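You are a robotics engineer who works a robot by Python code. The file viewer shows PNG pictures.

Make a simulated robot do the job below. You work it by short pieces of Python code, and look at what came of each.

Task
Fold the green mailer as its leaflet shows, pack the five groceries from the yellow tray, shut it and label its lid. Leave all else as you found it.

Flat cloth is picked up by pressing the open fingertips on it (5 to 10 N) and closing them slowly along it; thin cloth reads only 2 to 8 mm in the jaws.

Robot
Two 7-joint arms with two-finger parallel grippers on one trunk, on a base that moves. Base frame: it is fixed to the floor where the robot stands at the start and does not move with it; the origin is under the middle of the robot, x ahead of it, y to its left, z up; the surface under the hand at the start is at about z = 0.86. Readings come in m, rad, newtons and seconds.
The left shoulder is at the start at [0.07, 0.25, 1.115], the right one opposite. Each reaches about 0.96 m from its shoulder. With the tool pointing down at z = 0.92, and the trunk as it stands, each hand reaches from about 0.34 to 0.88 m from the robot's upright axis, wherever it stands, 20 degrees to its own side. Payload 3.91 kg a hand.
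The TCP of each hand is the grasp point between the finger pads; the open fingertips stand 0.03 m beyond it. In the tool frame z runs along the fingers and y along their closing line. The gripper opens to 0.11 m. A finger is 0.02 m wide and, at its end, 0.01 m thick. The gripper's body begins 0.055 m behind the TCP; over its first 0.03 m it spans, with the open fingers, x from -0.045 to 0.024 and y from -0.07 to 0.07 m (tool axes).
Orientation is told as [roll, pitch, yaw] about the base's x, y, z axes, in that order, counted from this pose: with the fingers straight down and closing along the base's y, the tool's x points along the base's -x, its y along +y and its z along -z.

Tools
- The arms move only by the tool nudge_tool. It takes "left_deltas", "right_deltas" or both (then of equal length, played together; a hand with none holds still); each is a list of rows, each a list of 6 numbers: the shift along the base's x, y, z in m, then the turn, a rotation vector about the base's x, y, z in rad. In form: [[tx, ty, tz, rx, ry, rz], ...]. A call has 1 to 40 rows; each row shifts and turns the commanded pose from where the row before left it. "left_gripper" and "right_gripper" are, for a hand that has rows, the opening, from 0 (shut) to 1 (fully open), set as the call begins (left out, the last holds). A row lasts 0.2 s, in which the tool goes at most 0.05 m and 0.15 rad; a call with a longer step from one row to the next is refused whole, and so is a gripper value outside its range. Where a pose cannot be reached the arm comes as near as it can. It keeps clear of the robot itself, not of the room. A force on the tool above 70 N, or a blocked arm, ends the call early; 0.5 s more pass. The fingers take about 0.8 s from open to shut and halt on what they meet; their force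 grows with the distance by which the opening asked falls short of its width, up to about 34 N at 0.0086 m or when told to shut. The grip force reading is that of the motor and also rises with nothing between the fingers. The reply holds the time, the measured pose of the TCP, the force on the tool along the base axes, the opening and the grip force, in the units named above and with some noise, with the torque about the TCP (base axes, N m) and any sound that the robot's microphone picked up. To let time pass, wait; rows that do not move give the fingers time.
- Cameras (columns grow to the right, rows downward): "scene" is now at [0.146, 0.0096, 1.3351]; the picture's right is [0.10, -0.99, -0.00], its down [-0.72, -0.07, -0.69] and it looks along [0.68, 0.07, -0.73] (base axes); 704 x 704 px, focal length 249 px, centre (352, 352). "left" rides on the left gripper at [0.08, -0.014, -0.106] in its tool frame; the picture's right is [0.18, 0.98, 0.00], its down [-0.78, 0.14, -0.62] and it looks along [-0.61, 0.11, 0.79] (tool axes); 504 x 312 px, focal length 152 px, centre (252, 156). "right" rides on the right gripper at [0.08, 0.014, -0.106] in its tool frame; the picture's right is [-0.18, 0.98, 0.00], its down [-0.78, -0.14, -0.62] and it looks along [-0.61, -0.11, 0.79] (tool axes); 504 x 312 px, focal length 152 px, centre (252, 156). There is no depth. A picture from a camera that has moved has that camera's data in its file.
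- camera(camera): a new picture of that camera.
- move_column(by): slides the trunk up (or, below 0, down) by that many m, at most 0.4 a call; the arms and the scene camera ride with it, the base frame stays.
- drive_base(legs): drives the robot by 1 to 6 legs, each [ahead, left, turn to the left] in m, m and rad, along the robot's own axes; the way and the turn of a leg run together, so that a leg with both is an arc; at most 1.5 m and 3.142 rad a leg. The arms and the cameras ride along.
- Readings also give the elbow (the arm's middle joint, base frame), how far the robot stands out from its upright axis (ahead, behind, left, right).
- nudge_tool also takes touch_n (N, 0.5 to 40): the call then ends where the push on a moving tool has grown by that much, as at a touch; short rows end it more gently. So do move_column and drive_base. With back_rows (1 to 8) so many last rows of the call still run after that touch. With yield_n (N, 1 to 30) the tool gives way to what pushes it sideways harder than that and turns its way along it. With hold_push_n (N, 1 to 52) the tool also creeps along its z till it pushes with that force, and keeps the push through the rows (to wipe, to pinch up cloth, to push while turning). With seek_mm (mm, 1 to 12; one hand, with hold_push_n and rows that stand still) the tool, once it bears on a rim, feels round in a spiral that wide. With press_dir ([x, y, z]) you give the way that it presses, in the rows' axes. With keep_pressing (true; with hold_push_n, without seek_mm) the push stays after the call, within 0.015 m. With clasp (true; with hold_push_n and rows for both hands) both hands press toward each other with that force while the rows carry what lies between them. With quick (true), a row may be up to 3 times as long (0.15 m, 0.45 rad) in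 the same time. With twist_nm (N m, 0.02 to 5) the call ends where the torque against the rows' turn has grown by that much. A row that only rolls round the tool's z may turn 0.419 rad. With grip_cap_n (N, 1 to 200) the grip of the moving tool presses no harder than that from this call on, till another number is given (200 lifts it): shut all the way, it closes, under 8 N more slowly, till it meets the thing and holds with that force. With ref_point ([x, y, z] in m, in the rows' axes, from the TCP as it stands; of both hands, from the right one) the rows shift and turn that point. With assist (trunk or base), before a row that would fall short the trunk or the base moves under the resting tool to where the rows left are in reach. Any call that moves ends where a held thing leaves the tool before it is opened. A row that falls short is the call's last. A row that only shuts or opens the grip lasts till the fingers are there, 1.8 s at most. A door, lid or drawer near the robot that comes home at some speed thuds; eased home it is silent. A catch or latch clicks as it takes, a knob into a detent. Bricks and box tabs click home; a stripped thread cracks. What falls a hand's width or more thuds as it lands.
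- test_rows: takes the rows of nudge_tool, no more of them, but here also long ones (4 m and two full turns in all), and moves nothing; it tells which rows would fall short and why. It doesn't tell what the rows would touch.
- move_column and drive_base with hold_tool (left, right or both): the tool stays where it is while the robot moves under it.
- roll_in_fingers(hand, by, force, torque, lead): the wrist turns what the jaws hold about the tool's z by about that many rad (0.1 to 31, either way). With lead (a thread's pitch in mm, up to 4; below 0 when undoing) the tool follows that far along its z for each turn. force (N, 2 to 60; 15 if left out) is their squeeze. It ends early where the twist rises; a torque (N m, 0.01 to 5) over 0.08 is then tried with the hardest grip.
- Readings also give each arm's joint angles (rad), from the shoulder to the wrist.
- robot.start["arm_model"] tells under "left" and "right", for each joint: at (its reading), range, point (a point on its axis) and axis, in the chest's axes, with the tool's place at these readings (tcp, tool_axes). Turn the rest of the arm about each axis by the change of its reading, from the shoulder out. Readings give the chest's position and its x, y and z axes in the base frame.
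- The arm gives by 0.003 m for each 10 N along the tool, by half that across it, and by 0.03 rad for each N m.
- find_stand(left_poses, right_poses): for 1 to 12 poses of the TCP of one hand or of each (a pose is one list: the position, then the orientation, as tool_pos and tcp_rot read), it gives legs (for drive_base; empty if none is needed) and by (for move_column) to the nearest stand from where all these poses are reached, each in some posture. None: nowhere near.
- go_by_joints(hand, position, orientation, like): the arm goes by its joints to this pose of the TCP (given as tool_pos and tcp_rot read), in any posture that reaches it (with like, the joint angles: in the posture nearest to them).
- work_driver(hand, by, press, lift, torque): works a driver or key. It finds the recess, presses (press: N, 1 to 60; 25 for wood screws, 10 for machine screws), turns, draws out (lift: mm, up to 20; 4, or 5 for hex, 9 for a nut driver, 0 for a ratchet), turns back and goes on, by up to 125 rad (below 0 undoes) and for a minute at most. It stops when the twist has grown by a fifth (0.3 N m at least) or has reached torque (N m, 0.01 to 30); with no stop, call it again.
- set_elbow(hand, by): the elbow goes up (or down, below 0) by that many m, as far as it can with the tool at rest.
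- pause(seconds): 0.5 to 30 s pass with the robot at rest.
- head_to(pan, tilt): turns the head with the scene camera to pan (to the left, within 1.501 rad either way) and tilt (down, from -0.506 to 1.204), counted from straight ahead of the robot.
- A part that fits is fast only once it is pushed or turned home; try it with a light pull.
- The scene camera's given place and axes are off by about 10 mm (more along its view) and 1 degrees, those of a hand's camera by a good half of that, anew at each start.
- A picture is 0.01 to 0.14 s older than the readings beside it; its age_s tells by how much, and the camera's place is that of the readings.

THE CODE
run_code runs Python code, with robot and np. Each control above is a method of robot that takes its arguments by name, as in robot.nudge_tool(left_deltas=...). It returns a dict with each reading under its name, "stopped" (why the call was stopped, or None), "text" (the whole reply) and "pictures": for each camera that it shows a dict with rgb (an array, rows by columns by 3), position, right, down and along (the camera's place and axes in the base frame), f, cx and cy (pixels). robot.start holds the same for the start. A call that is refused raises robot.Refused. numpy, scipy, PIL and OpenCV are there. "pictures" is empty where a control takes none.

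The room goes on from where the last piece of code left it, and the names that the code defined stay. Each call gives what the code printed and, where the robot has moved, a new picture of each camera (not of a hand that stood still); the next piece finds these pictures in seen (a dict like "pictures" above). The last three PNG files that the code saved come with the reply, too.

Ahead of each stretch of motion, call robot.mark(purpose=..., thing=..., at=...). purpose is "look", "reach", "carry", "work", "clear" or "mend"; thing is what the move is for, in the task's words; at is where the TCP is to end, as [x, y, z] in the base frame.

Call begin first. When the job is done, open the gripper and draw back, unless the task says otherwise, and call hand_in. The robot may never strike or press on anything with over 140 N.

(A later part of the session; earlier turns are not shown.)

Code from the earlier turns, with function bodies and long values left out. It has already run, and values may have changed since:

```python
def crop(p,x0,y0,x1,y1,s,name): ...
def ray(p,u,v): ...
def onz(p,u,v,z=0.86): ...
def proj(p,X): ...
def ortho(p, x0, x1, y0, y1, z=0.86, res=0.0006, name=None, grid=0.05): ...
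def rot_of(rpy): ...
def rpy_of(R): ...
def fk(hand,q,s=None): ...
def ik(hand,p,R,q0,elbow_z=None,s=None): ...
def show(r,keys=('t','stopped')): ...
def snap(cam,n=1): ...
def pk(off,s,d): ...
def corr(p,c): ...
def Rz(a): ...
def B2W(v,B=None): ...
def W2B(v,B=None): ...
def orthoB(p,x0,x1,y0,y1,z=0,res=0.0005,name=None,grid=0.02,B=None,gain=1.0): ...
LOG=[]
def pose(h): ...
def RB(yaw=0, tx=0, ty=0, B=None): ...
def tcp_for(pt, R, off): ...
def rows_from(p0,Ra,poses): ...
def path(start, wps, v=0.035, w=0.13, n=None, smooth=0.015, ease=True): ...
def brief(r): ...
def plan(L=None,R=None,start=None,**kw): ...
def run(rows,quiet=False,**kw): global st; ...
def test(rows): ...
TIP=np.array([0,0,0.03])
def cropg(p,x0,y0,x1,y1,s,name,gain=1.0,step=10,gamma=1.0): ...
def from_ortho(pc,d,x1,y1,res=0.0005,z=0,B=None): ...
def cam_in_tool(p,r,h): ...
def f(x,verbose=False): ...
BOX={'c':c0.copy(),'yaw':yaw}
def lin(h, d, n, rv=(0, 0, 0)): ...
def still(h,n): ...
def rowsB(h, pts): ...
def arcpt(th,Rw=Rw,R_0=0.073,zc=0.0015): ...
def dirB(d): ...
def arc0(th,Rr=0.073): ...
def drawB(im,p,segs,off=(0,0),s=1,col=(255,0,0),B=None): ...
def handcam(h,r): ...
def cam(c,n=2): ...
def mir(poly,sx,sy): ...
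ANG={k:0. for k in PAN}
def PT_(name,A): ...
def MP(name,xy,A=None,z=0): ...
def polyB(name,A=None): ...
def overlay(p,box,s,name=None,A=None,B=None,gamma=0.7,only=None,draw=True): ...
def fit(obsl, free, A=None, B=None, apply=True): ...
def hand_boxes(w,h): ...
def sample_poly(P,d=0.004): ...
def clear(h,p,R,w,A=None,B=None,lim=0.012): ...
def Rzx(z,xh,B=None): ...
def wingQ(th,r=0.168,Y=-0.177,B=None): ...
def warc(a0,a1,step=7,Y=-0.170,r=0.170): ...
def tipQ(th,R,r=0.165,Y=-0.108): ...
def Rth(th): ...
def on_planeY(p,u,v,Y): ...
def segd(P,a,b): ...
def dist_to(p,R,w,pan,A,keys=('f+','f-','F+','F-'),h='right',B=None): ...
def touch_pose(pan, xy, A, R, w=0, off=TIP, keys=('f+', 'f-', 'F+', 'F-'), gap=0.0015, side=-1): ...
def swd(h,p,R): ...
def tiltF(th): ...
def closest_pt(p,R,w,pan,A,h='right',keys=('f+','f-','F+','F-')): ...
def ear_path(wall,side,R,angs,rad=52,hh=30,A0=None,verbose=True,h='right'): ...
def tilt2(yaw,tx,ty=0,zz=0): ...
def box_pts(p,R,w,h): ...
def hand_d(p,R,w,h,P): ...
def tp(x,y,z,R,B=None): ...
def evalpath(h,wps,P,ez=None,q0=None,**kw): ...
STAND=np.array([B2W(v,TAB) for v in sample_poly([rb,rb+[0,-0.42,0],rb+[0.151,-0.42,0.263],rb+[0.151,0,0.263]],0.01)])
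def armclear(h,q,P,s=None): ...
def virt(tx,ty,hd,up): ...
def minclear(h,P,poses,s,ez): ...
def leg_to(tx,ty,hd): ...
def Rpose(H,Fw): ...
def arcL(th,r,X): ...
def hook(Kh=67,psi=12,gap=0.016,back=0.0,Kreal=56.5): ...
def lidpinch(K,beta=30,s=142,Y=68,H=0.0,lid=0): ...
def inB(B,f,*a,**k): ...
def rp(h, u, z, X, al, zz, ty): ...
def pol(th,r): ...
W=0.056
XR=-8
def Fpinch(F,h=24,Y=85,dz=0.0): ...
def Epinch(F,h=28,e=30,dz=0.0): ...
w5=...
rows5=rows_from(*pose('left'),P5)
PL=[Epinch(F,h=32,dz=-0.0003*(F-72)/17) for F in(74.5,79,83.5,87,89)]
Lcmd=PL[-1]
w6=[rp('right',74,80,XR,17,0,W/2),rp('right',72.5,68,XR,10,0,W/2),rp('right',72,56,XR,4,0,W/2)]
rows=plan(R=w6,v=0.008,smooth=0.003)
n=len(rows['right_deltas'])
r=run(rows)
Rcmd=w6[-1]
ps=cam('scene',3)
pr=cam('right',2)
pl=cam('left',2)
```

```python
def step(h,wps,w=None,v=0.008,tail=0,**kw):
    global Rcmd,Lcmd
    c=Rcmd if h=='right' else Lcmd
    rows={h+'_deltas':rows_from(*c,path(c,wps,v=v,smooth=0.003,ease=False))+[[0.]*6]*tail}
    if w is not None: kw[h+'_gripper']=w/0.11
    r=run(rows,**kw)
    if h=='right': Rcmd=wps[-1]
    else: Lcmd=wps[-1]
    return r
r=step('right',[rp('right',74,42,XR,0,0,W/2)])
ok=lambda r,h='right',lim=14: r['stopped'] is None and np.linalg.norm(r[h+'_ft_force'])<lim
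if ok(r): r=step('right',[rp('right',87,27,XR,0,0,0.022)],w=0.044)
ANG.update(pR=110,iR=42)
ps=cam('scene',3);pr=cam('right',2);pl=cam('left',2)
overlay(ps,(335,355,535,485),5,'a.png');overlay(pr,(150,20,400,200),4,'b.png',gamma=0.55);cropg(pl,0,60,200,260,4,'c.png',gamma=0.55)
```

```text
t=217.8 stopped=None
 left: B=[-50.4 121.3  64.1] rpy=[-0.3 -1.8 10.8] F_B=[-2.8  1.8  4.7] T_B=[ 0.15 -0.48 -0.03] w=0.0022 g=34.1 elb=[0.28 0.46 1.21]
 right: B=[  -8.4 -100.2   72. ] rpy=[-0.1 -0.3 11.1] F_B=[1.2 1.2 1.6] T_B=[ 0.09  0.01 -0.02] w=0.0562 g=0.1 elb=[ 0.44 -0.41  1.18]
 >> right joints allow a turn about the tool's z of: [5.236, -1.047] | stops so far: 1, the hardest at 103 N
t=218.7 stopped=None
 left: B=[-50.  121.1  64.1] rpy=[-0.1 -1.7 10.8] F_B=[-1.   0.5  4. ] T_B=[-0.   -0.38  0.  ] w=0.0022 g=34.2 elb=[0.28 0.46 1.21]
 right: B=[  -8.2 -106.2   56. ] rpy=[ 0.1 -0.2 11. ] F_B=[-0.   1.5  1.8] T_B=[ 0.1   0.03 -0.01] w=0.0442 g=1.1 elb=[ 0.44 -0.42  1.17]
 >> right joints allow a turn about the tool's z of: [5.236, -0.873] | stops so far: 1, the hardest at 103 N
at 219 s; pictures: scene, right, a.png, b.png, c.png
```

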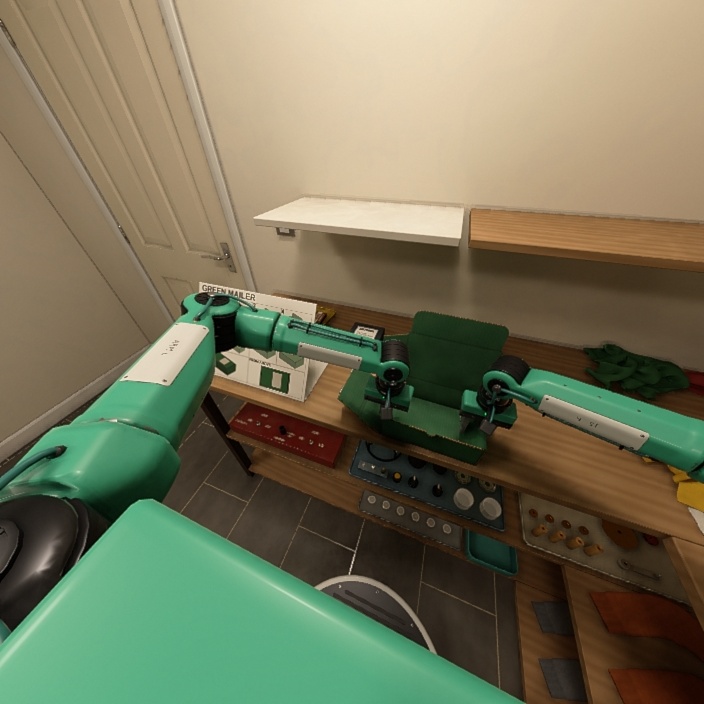

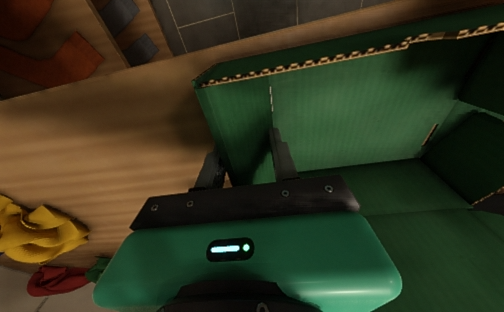

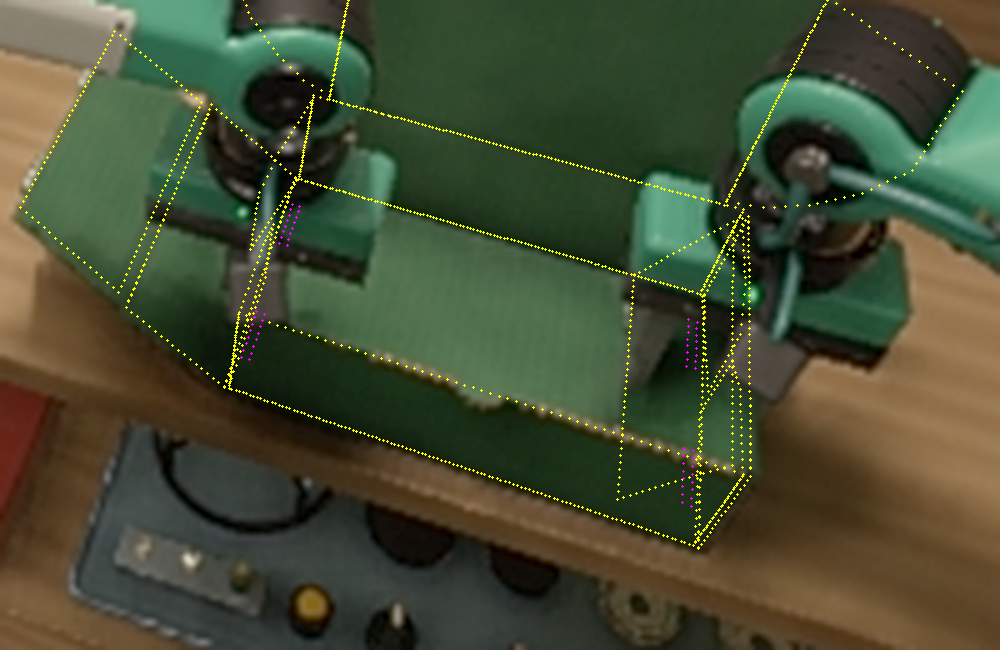

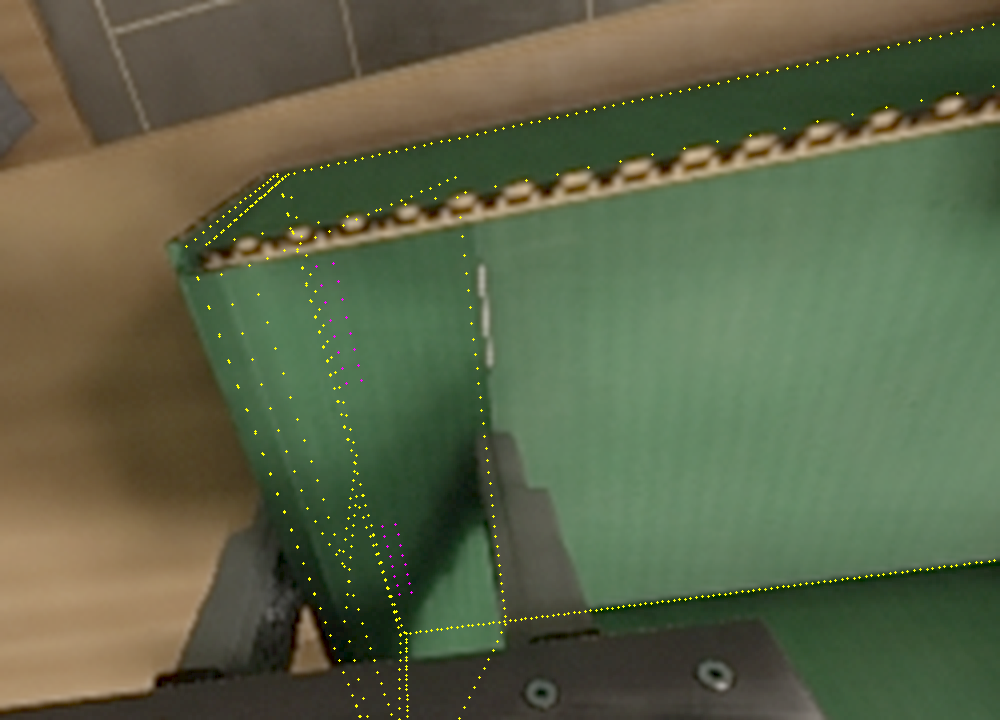

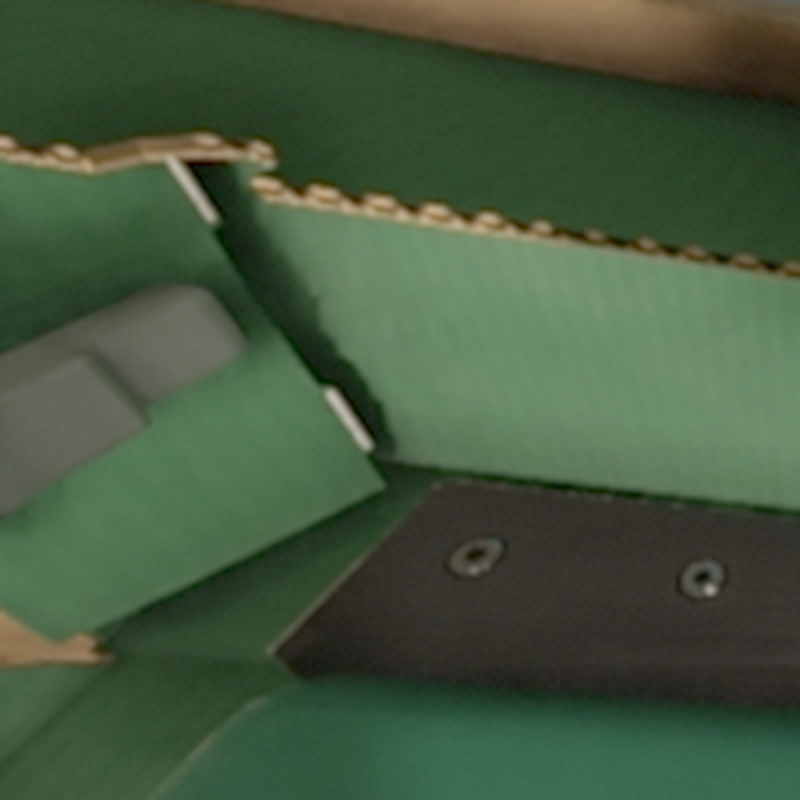

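```python
Rcmd=(Rcmd[0]+Rz(BOX['yaw'])@np.array([0,0.0022,0]),Rcmd[1])
r=step('right',[rp('right',100.5,15,XR,0,0,0.017)],w=0.034)
ps=cam('scene',3);pr=cam('right',2);pl=cam('left',2)
ANG.update(pR=100,iR=65)
overlay(pr,(150,20,400,200),4,'b.png',gamma=0.55);cropg(pl,0,60,200,260,4,'c.png',gamma=0.55)
```

```text
t=219.6 stopped=None
 left: B=[-49.2 119.4  63.8] rpy=[-0.1 -1.4 10.9] F_B=[-0.2 -1.5  3.6] T_B=[-0.   -0.33  0.05] w=0.0022 g=34.2 elb=[0.28 0.46 1.21]
 right: B=[  -9.3 -117.6   43.1] rpy=[ 0.3 -0.1 11.1] F_B=[-0.7  2.2  2.3] T_B=[0.1  0.05 0.  ] w=0.0347 g=1.2 elb=[ 0.43 -0.43  1.17]
 >> right joints allow a turn about the tool's z of: [5.411, -0.873] | stops so far: 1, the hardest at 103 N
at 220 s; pictures: scene, right, b.png, c.png
```

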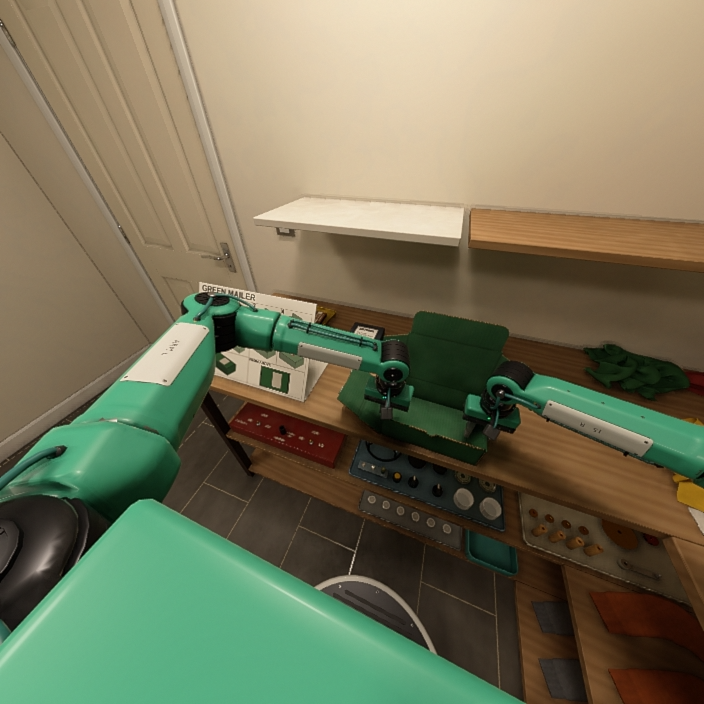

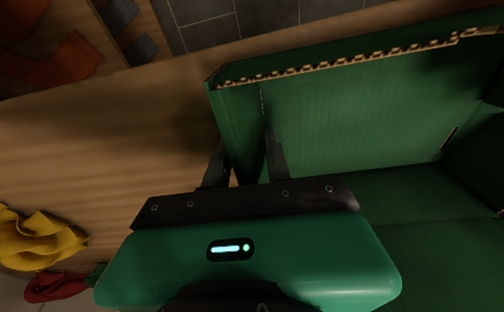

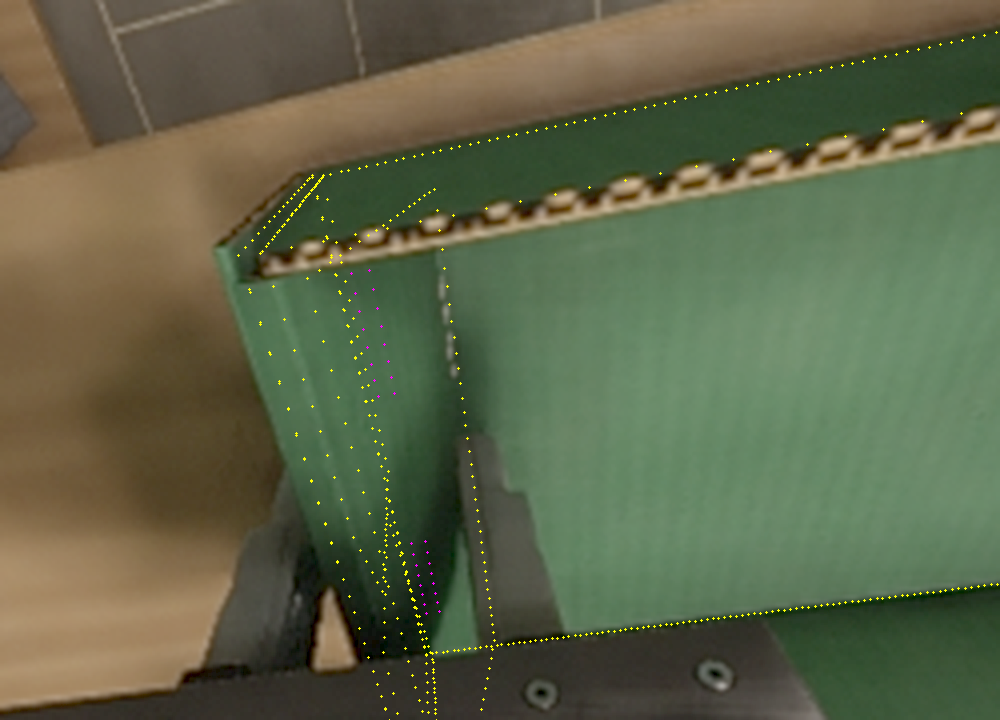

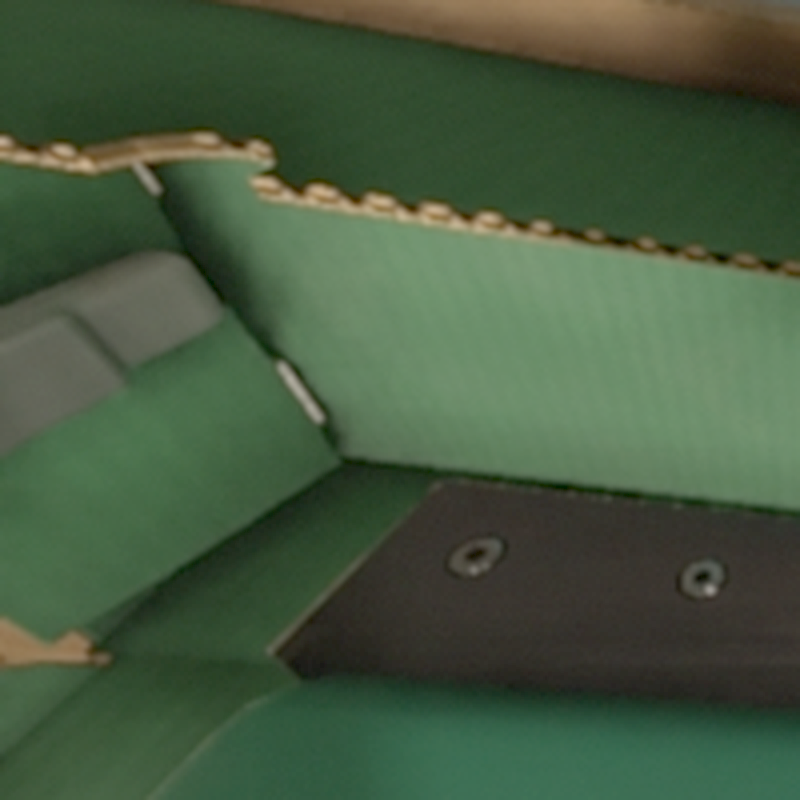

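```python
rows=rowsB('right',[[0,-0.002,-0.001],[0,-0.002,-0.002],[0,-0.002,-0.003],[0,-0.002,-0.004],[0,-0.002,-0.004],[0,-0.002,-0.004]])
r=run(rows,right_gripper=0.0); print(r['text'][-400:])
ps=cam('scene',3);pr=cam('right',2);pl=cam('left',2)
ANG.update(pR=90,iR=90,sR=90)
overlay(ps,(335,355,535,485),5,'a.png');cropg(pr,150,20,400,200,4,'b.png',gamma=0.55);cropg(pl,0,60,200,260,4,'c.png',gamma=0.55)
```

```text
t=220.9 stopped=None
 left: B=[-49.  119.1  63.8] rpy=[-0.1 -1.4 10.9] F_B=[0.1 0.3 3.6] T_B=[-0.02 -0.29  0.  ] w=0.0022 g=34.2 elb=[0.28 0.46 1.21]
 right: B=[  -9.7 -120.6   42.5] rpy=[-0.1 -0.2 10.9] F_B=[-1.7 -2.6  6.5] T_B=[ 0.12  0.05 -0.07] w=0.0087 g=34.1 elb=[ 0.44 -0.42  1.17]
 >> right joints allow a turn about the tool's z of: [5.411, -0.873] | stops so far: 1, the hardest at 103 N
1691]
right joints allow a turn about the tool's z of: [5.411, -0.873]
trunk travel left (down, up): [-0.69, 0.25]
robot x, y, heading: [-0.0521, -0.0518, 0.198]
stands out: [0.633, 0.29, 0.514, 0.531]
chest position: [-0.0463, -0.0516, 1.2544]
chest axes: [[0.981, 0.1941, -0.0032], [-0.1941, 0.981, 0.0003], [0.0032, 0.0003, 1.0]]
head pan, tilt: [0.36, 0.721]
stops so far: 1, the hardest at 103 N
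at 221 s; pictures: scene, right, a.png, b.png, c.png
```

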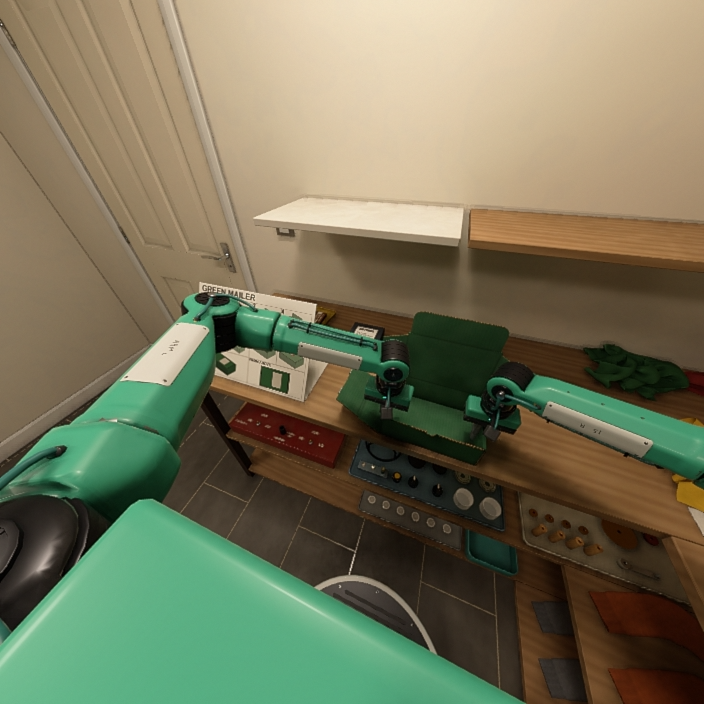

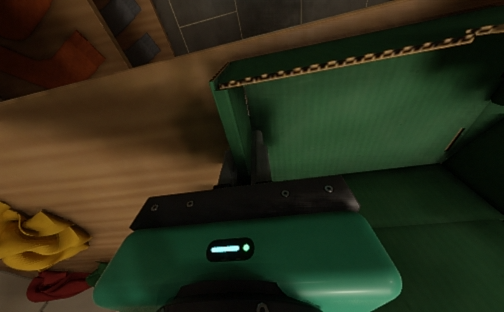

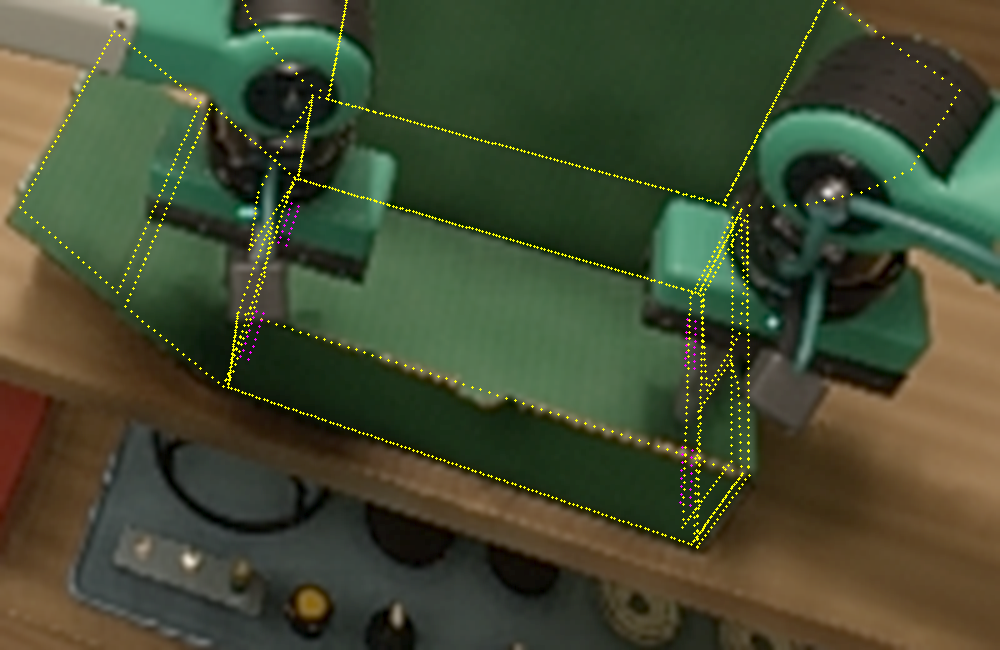

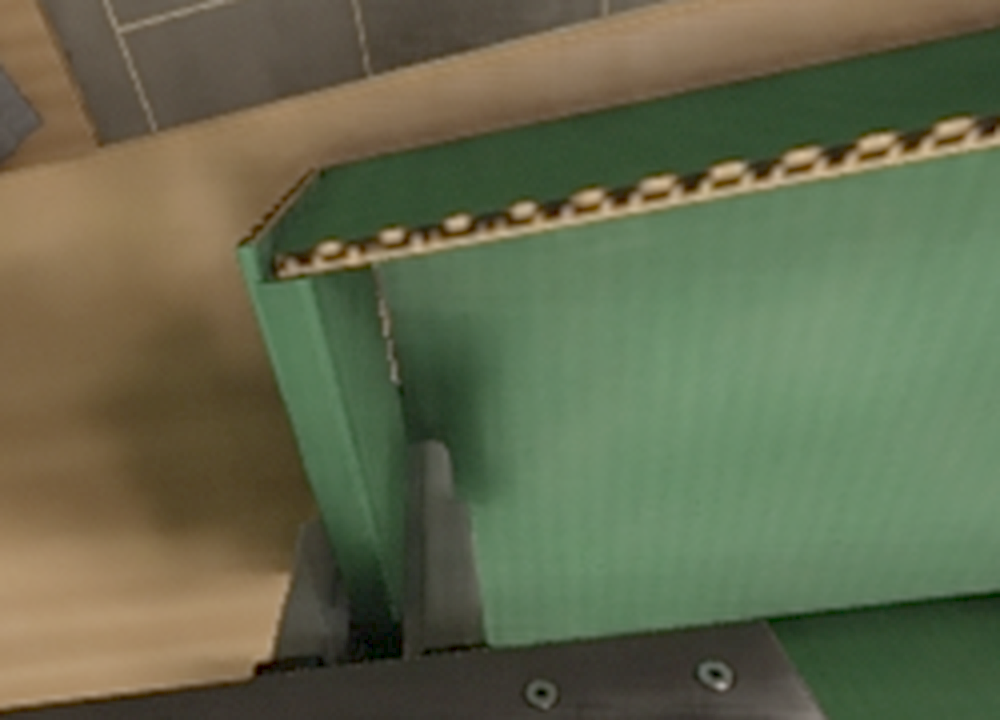

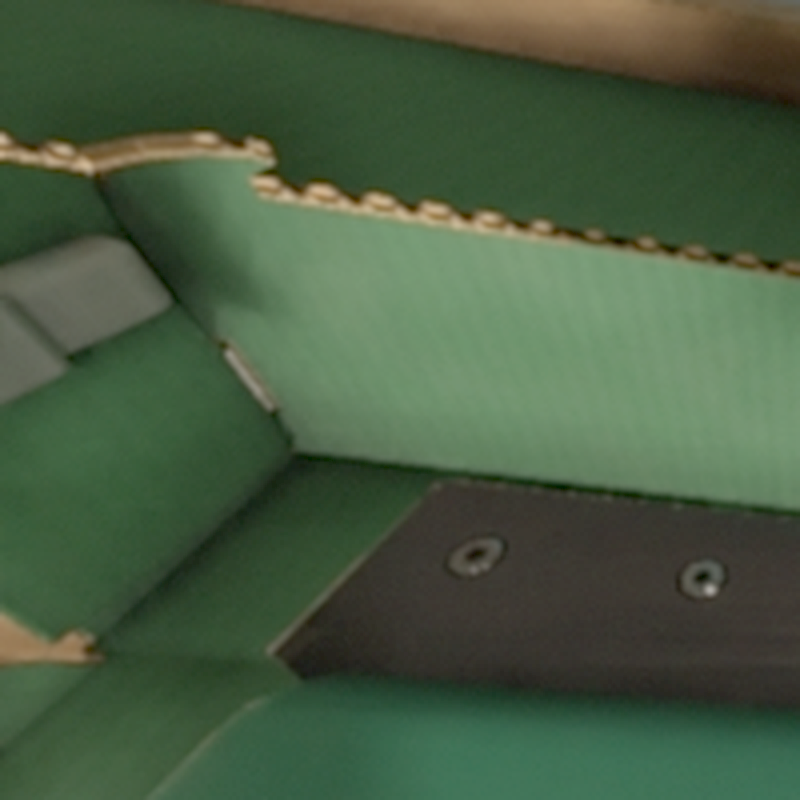

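```python
print(r['text'][:900]); print([k for k in r.keys()])
print([ (x['t'],[l for l in x['text'].split('\n') if 'sound' in l.lower() or 'click' in l.lower() or 'heard' in l.lower()]) for x in LOG if any(w in x['text'].lower() for w in('sound','click','heard'))])
pl=cam('left',6);pr=cam('right',6)
cropg(pl,30,120,100,185,14,'c.png',gamma=0.5);cropg(pr,200,55,290,185,7,'b.png',gamma=0.5)
```

```text
t: 220.9
left_tool_pos: [0.4625, 0.1512, 0.9257]
left_tcp_rot: [-0.001, -0.025, 0.19]
left_ft_force: [0.0, 0.3, 3.6]
left_mean force: [0.43, 0.26, 3.15]
left_torque: [0.04, -0.29, 0.0]
left_gripper_width: 0.0022
left_finger_force: 34.2
left_joint angles: [1.456, 0.546, -1.789, 1.817, 1.375, -1.319, 1.304]
left_elbow: [0.277, 0.4626, 1.2092]
right_tool_pos: [0.5464, -0.0767, 0.9044]
right_tcp_rot: [-0.001, -0.003, 0.191]
right_ft_force: [-1.2, -2.9, 6.5]
right_mean force: [-1.1, -3.0, 6.77]
right_torque: [0.11, 0.07, -0.07]
right_gripper_width: 0.0087
right_finger_force: 34.1
right_joint angles: [1.321, 0.595, -1.646, 1.686, -1.81, 1.382, -2.014]
right_elbow: [0.4371, -0.4218, 1.1691]
right joints allow a turn about the tool's z of: [5.411, -0.873]
trunk travel left (down, up): [-0.69, 0.25]
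robot x, y, heading: [-0.0521, -0.0518, 0.198]
stands out: [0.633, 0.29, 0.514, 0.531]
chest posit
['stopped', 'text', 't', 'left_tool_pos', 'left_tcp_rot', 'left_ft_force', 'left_mean force', 'left_torque', 'left_gripper_width', 'left_finger_force', 'left_joint angles', 'left_elbow', 'right_tool_pos', 'right_tcp_rot', 'right_ft_force', 'right_mean force', 'right_torque', 'right_gripper_width', 'right_finger_force', 'right_joint angles', 'right_elbow', "right joints allow a turn about the tool's z of", 'trunk travel left (down, up)', 'robot x, y, heading', 'stands out', 'chest position', 'chest axes', 'head pan, tilt', 'stops so far', 'pictures']
[]
at 221 s; pictures: c.png, b.png
```

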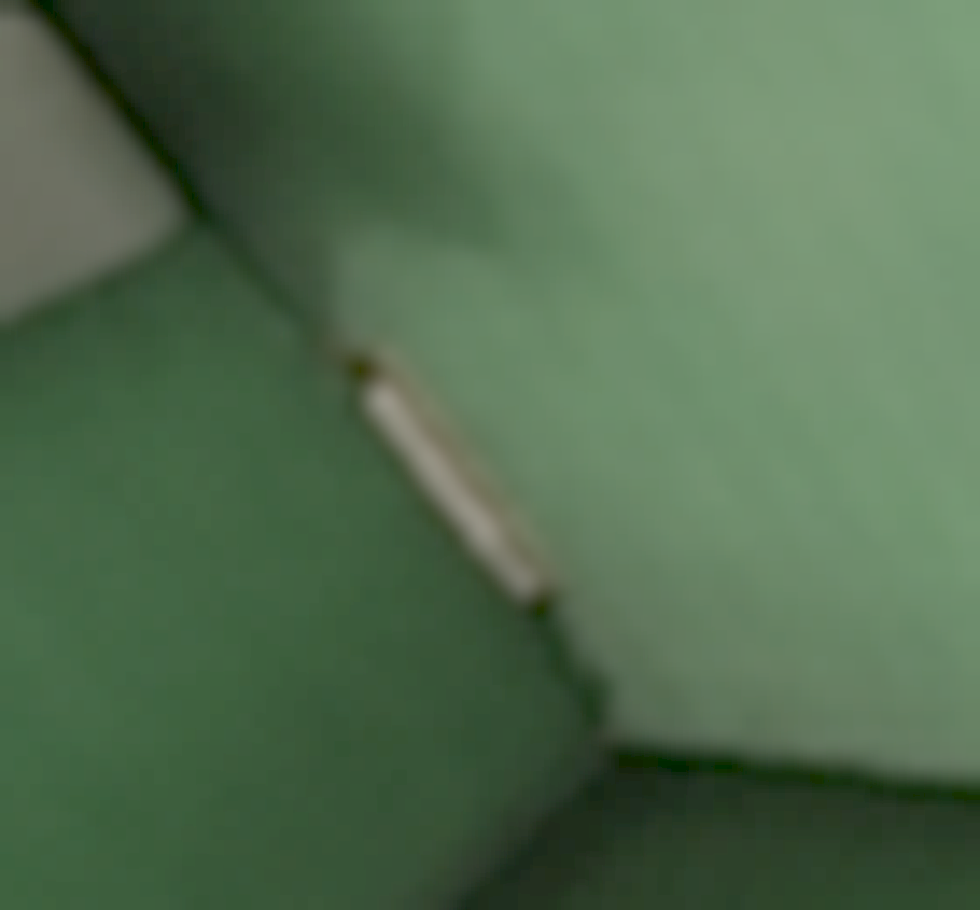

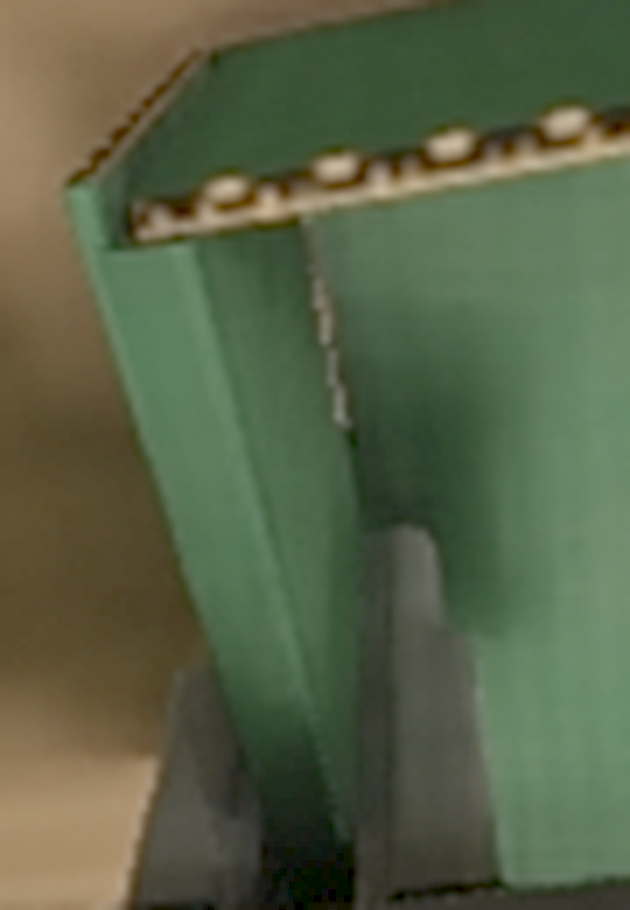

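```python
def cage(h,X,z,g,u=121.5):
    R=RB(0,0,-g); sg=-1 if h=='right' else 1
    return tp(X/1000,sg*u/1000,z/1000,R)
pR,RRc=pose('right'); Rcmd=(B2W([-0.0095,-0.1197,0.0395]),RB(0))
wc=[cage('right',2,17,10),cage('right',20,21,28)]
print(clear('right',*wc[-1],0.0115,ANG,lim=0.012)); print(clear('right',*cage('right',20,11,28),0.0115,ANG,lim=0.012))
rows={'right_deltas':[[0.]*6]+rows_from(*Rcmd,path(Rcmd,wc,v=0.015,w=0.11,smooth=0.003))}
test(rows); evalpath('right',wc,STAND)
```

```text
{'f+:eFR': 7, 'f-:eFR': 8, 'F+:eFR': 5, 'F-:eFR': 7, 'f+:eKR': 7, 'f-:eKR': 4, 'F+:eKR': 7, 'F-:eKR': 4, 'f+:sR': 7, 'f-:sR': 4, 'F+:sR': 7, 'F-:sR': 4, 'body:sR': 10, 'F+:pR': 0, 'F-:pR': 4, 'body:pR': 10, 'f+:iR': 0, 'f-:iR': 12, 'F+:iR': 0, 'F-:iR': 12, 'body:iR': 10}
{'f+:base': 6, 'f-:base': 8, 'f+:eFR': 7, 'f-:eFR': 8, 'F+:eFR': 5, 'F-:eFR': 7, 'body:eFR': 5, 'f+:eKR': 7, 'f-:eKR': 4, 'F+:eKR': 7, 'F-:eKR': 4, 'f+:sR': 7, 'f-:sR': 4, 'F+:sR': 7, 'F-:sR': 4, 'body:sR': 1, 'F+:pR': 0, 'F-:pR': 4, 'body:pR': 1, 'f+:iR': 0, 'f-:iR': 12, 'F+:iR': 0, 'F-:iR': 12, 'body:iR': 1, 'f+:table': 8, 'f-:table': 8}
{'right_deltas': 7} every row is in reach
ez None min upper/fore/hand [0.118 0.126 0.379] elbow z 1.16 1.17 q5 -2.38 -1.87 q6 1.25 1.36 q7 -1.99 -1.73 err 0.0
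at 221 s; pictures: scene
```

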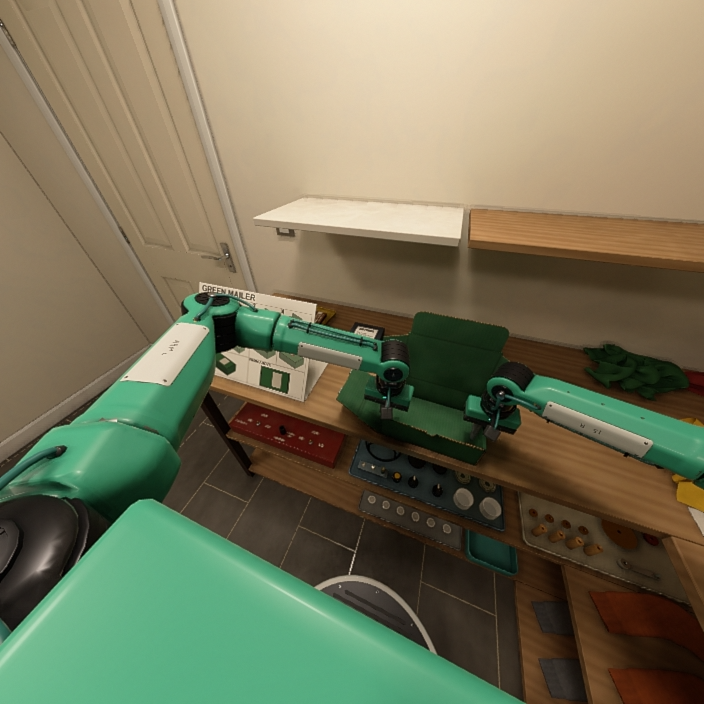

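```python
r=run(rowsB('right',[[0,-0.001,0.002],[0,-0.0015,0.003],[0,-0.0015,0.003]]),right_gripper=0.0115/0.11)
Rcmd=(B2W([-0.0095,-0.1212,0.0425]),RB(0))
pl=cam('left',6);pr=cam('right',6)
cropg(pl,30,120,100,185,14,'c.png',gamma=0.5);cropg(pr,200,55,290,185,7,'b.png',gamma=0.5)
```

```text
t=221.6 stopped=None
 left: B=[-48.7 119.3  63.8] rpy=[-0.2 -1.4 10.8] F_B=[-0.3  0.4  3.9] T_B=[-0.17 -0.28  0.06] w=0.0022 g=34.4 elb=[0.27 0.46 1.22]
 right: B=[  -9.7 -120.7   42.5] rpy=[-0.1 -0.1 10.9] F_B=[ 0.1  2.  -1.5] T_B=[ 0.05  0.   -0.04] w=0.012 g=1.6 elb=[ 0.43 -0.43  1.17]
 >> right joints allow a turn about the tool's z of: [5.411, -0.873] | stops so far: 1, the hardest at 103 N
at 222 s; pictures: scene, right, c.png, b.png
```

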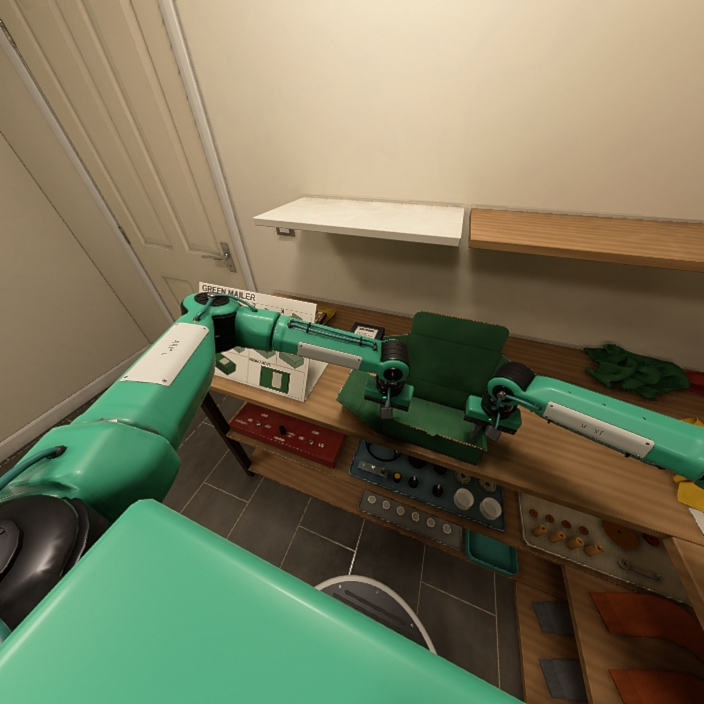

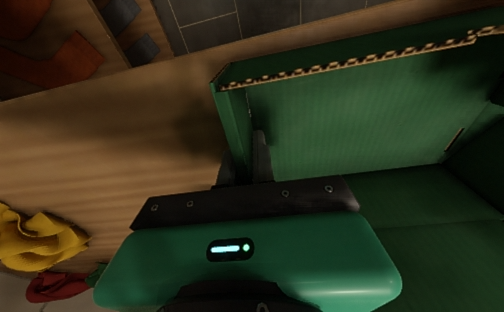

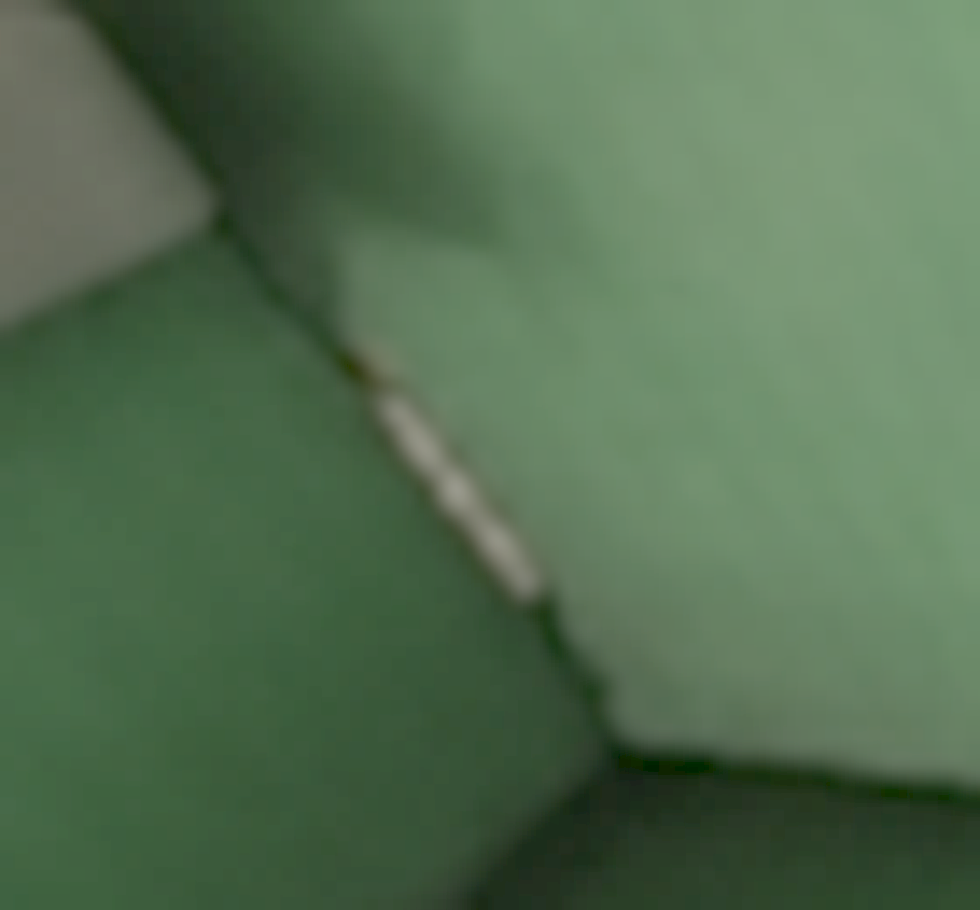

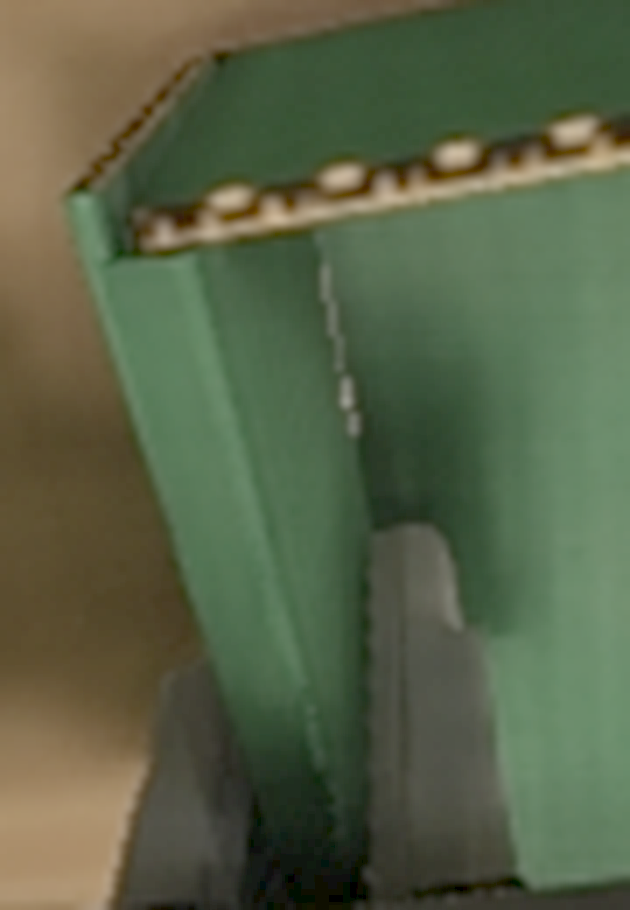

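```python
wc=[cage('right',2,17,10,u=122.5),cage('right',20,19,28,u=123)]
rows={'right_deltas':rows_from(*Rcmd,path(Rcmd,wc,v=0.015,w=0.11,smooth=0.003))}
r=run(rows); Rcmd=wc[-1]
if ok(r,lim=6):
    r=run(lin('right',[0,0,-0.0105],7),touch_n=10)
    p,R=pose('right'); print('tip',(W2B(p+R@TIP)*1000).round(1),'palm edge',(W2B(p+R@np.array([0.024,0,-0.055]))*1000).round(1))
pl=cam('left',6);pr=cam('right',6);ps=cam('scene',3)
cropg(pl,30,120,100,185,14,'c.png',gamma=0.5);cropg(pr,120,0,380,230,4,'b.png',gamma=0.5);cropg(ps,420,360,540,480,7,'a.png',gamma=0.6)
```

```text
t=223.2 stopped=None
 left: B=[-48.9 117.7  63.8] rpy=[ 0.  -1.4 11.1] F_B=[ 1.3 -3.3  3.8] T_B=[ 0.09 -0.39  0.13] w=0.0022 g=34.3 elb=[0.28 0.46 1.21]
 right: B=[   5.9 -123.8   46.5] rpy=[ -0.1 -28.5  11.1] F_B=[-1.   2.6  0.7] T_B=[0.   0.02 0.03] w=0.0122 g=1.6 elb=[ 0.42 -0.45  1.16]
 >> right joints allow a turn about the tool's z of: [5.411, -1.745] | stops so far: 1, the hardest at 103 N
t=225.5 stopped=stopped in row 7 (right hand): the force on the tool changed by as much as was asked; the commanded pose now lies on the row's line, as far along as the tool got
 left: B=[-48.7 117.4  63.8] rpy=[ 0.  -1.4 11.2] F_B=[ 0.5 -1.6 -0.1] T_B=[ 0.03 -0.04  0.03] w=0.0022 g=34.1 elb=[0.28 0.46 1.21]
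 right: B=[   5.6 -122.4   40.3] rpy=[  0.  -27.8  11.1] F_B=[1.1 1.4 2. ] T_B=[0.06 0.18 0.03] w=0.0118 g=0.1 elb=[ 0.42 -0.45  1.16]
 >> right joints allow a turn about the tool's z of: [5.411, -1.745] | stops so far: 1, the hardest at 103 N | stopped in row 7 (right hand): the force on the tool changed by as much as was asked; the commanded pose now lies on the row's line, as far along as the tool got
tip [  19.6 -122.3   13.8] palm edge [ -41.3 -122.5   77.8]
at 225 s; pictures: scene, right, c.png, b.png, a.png
```

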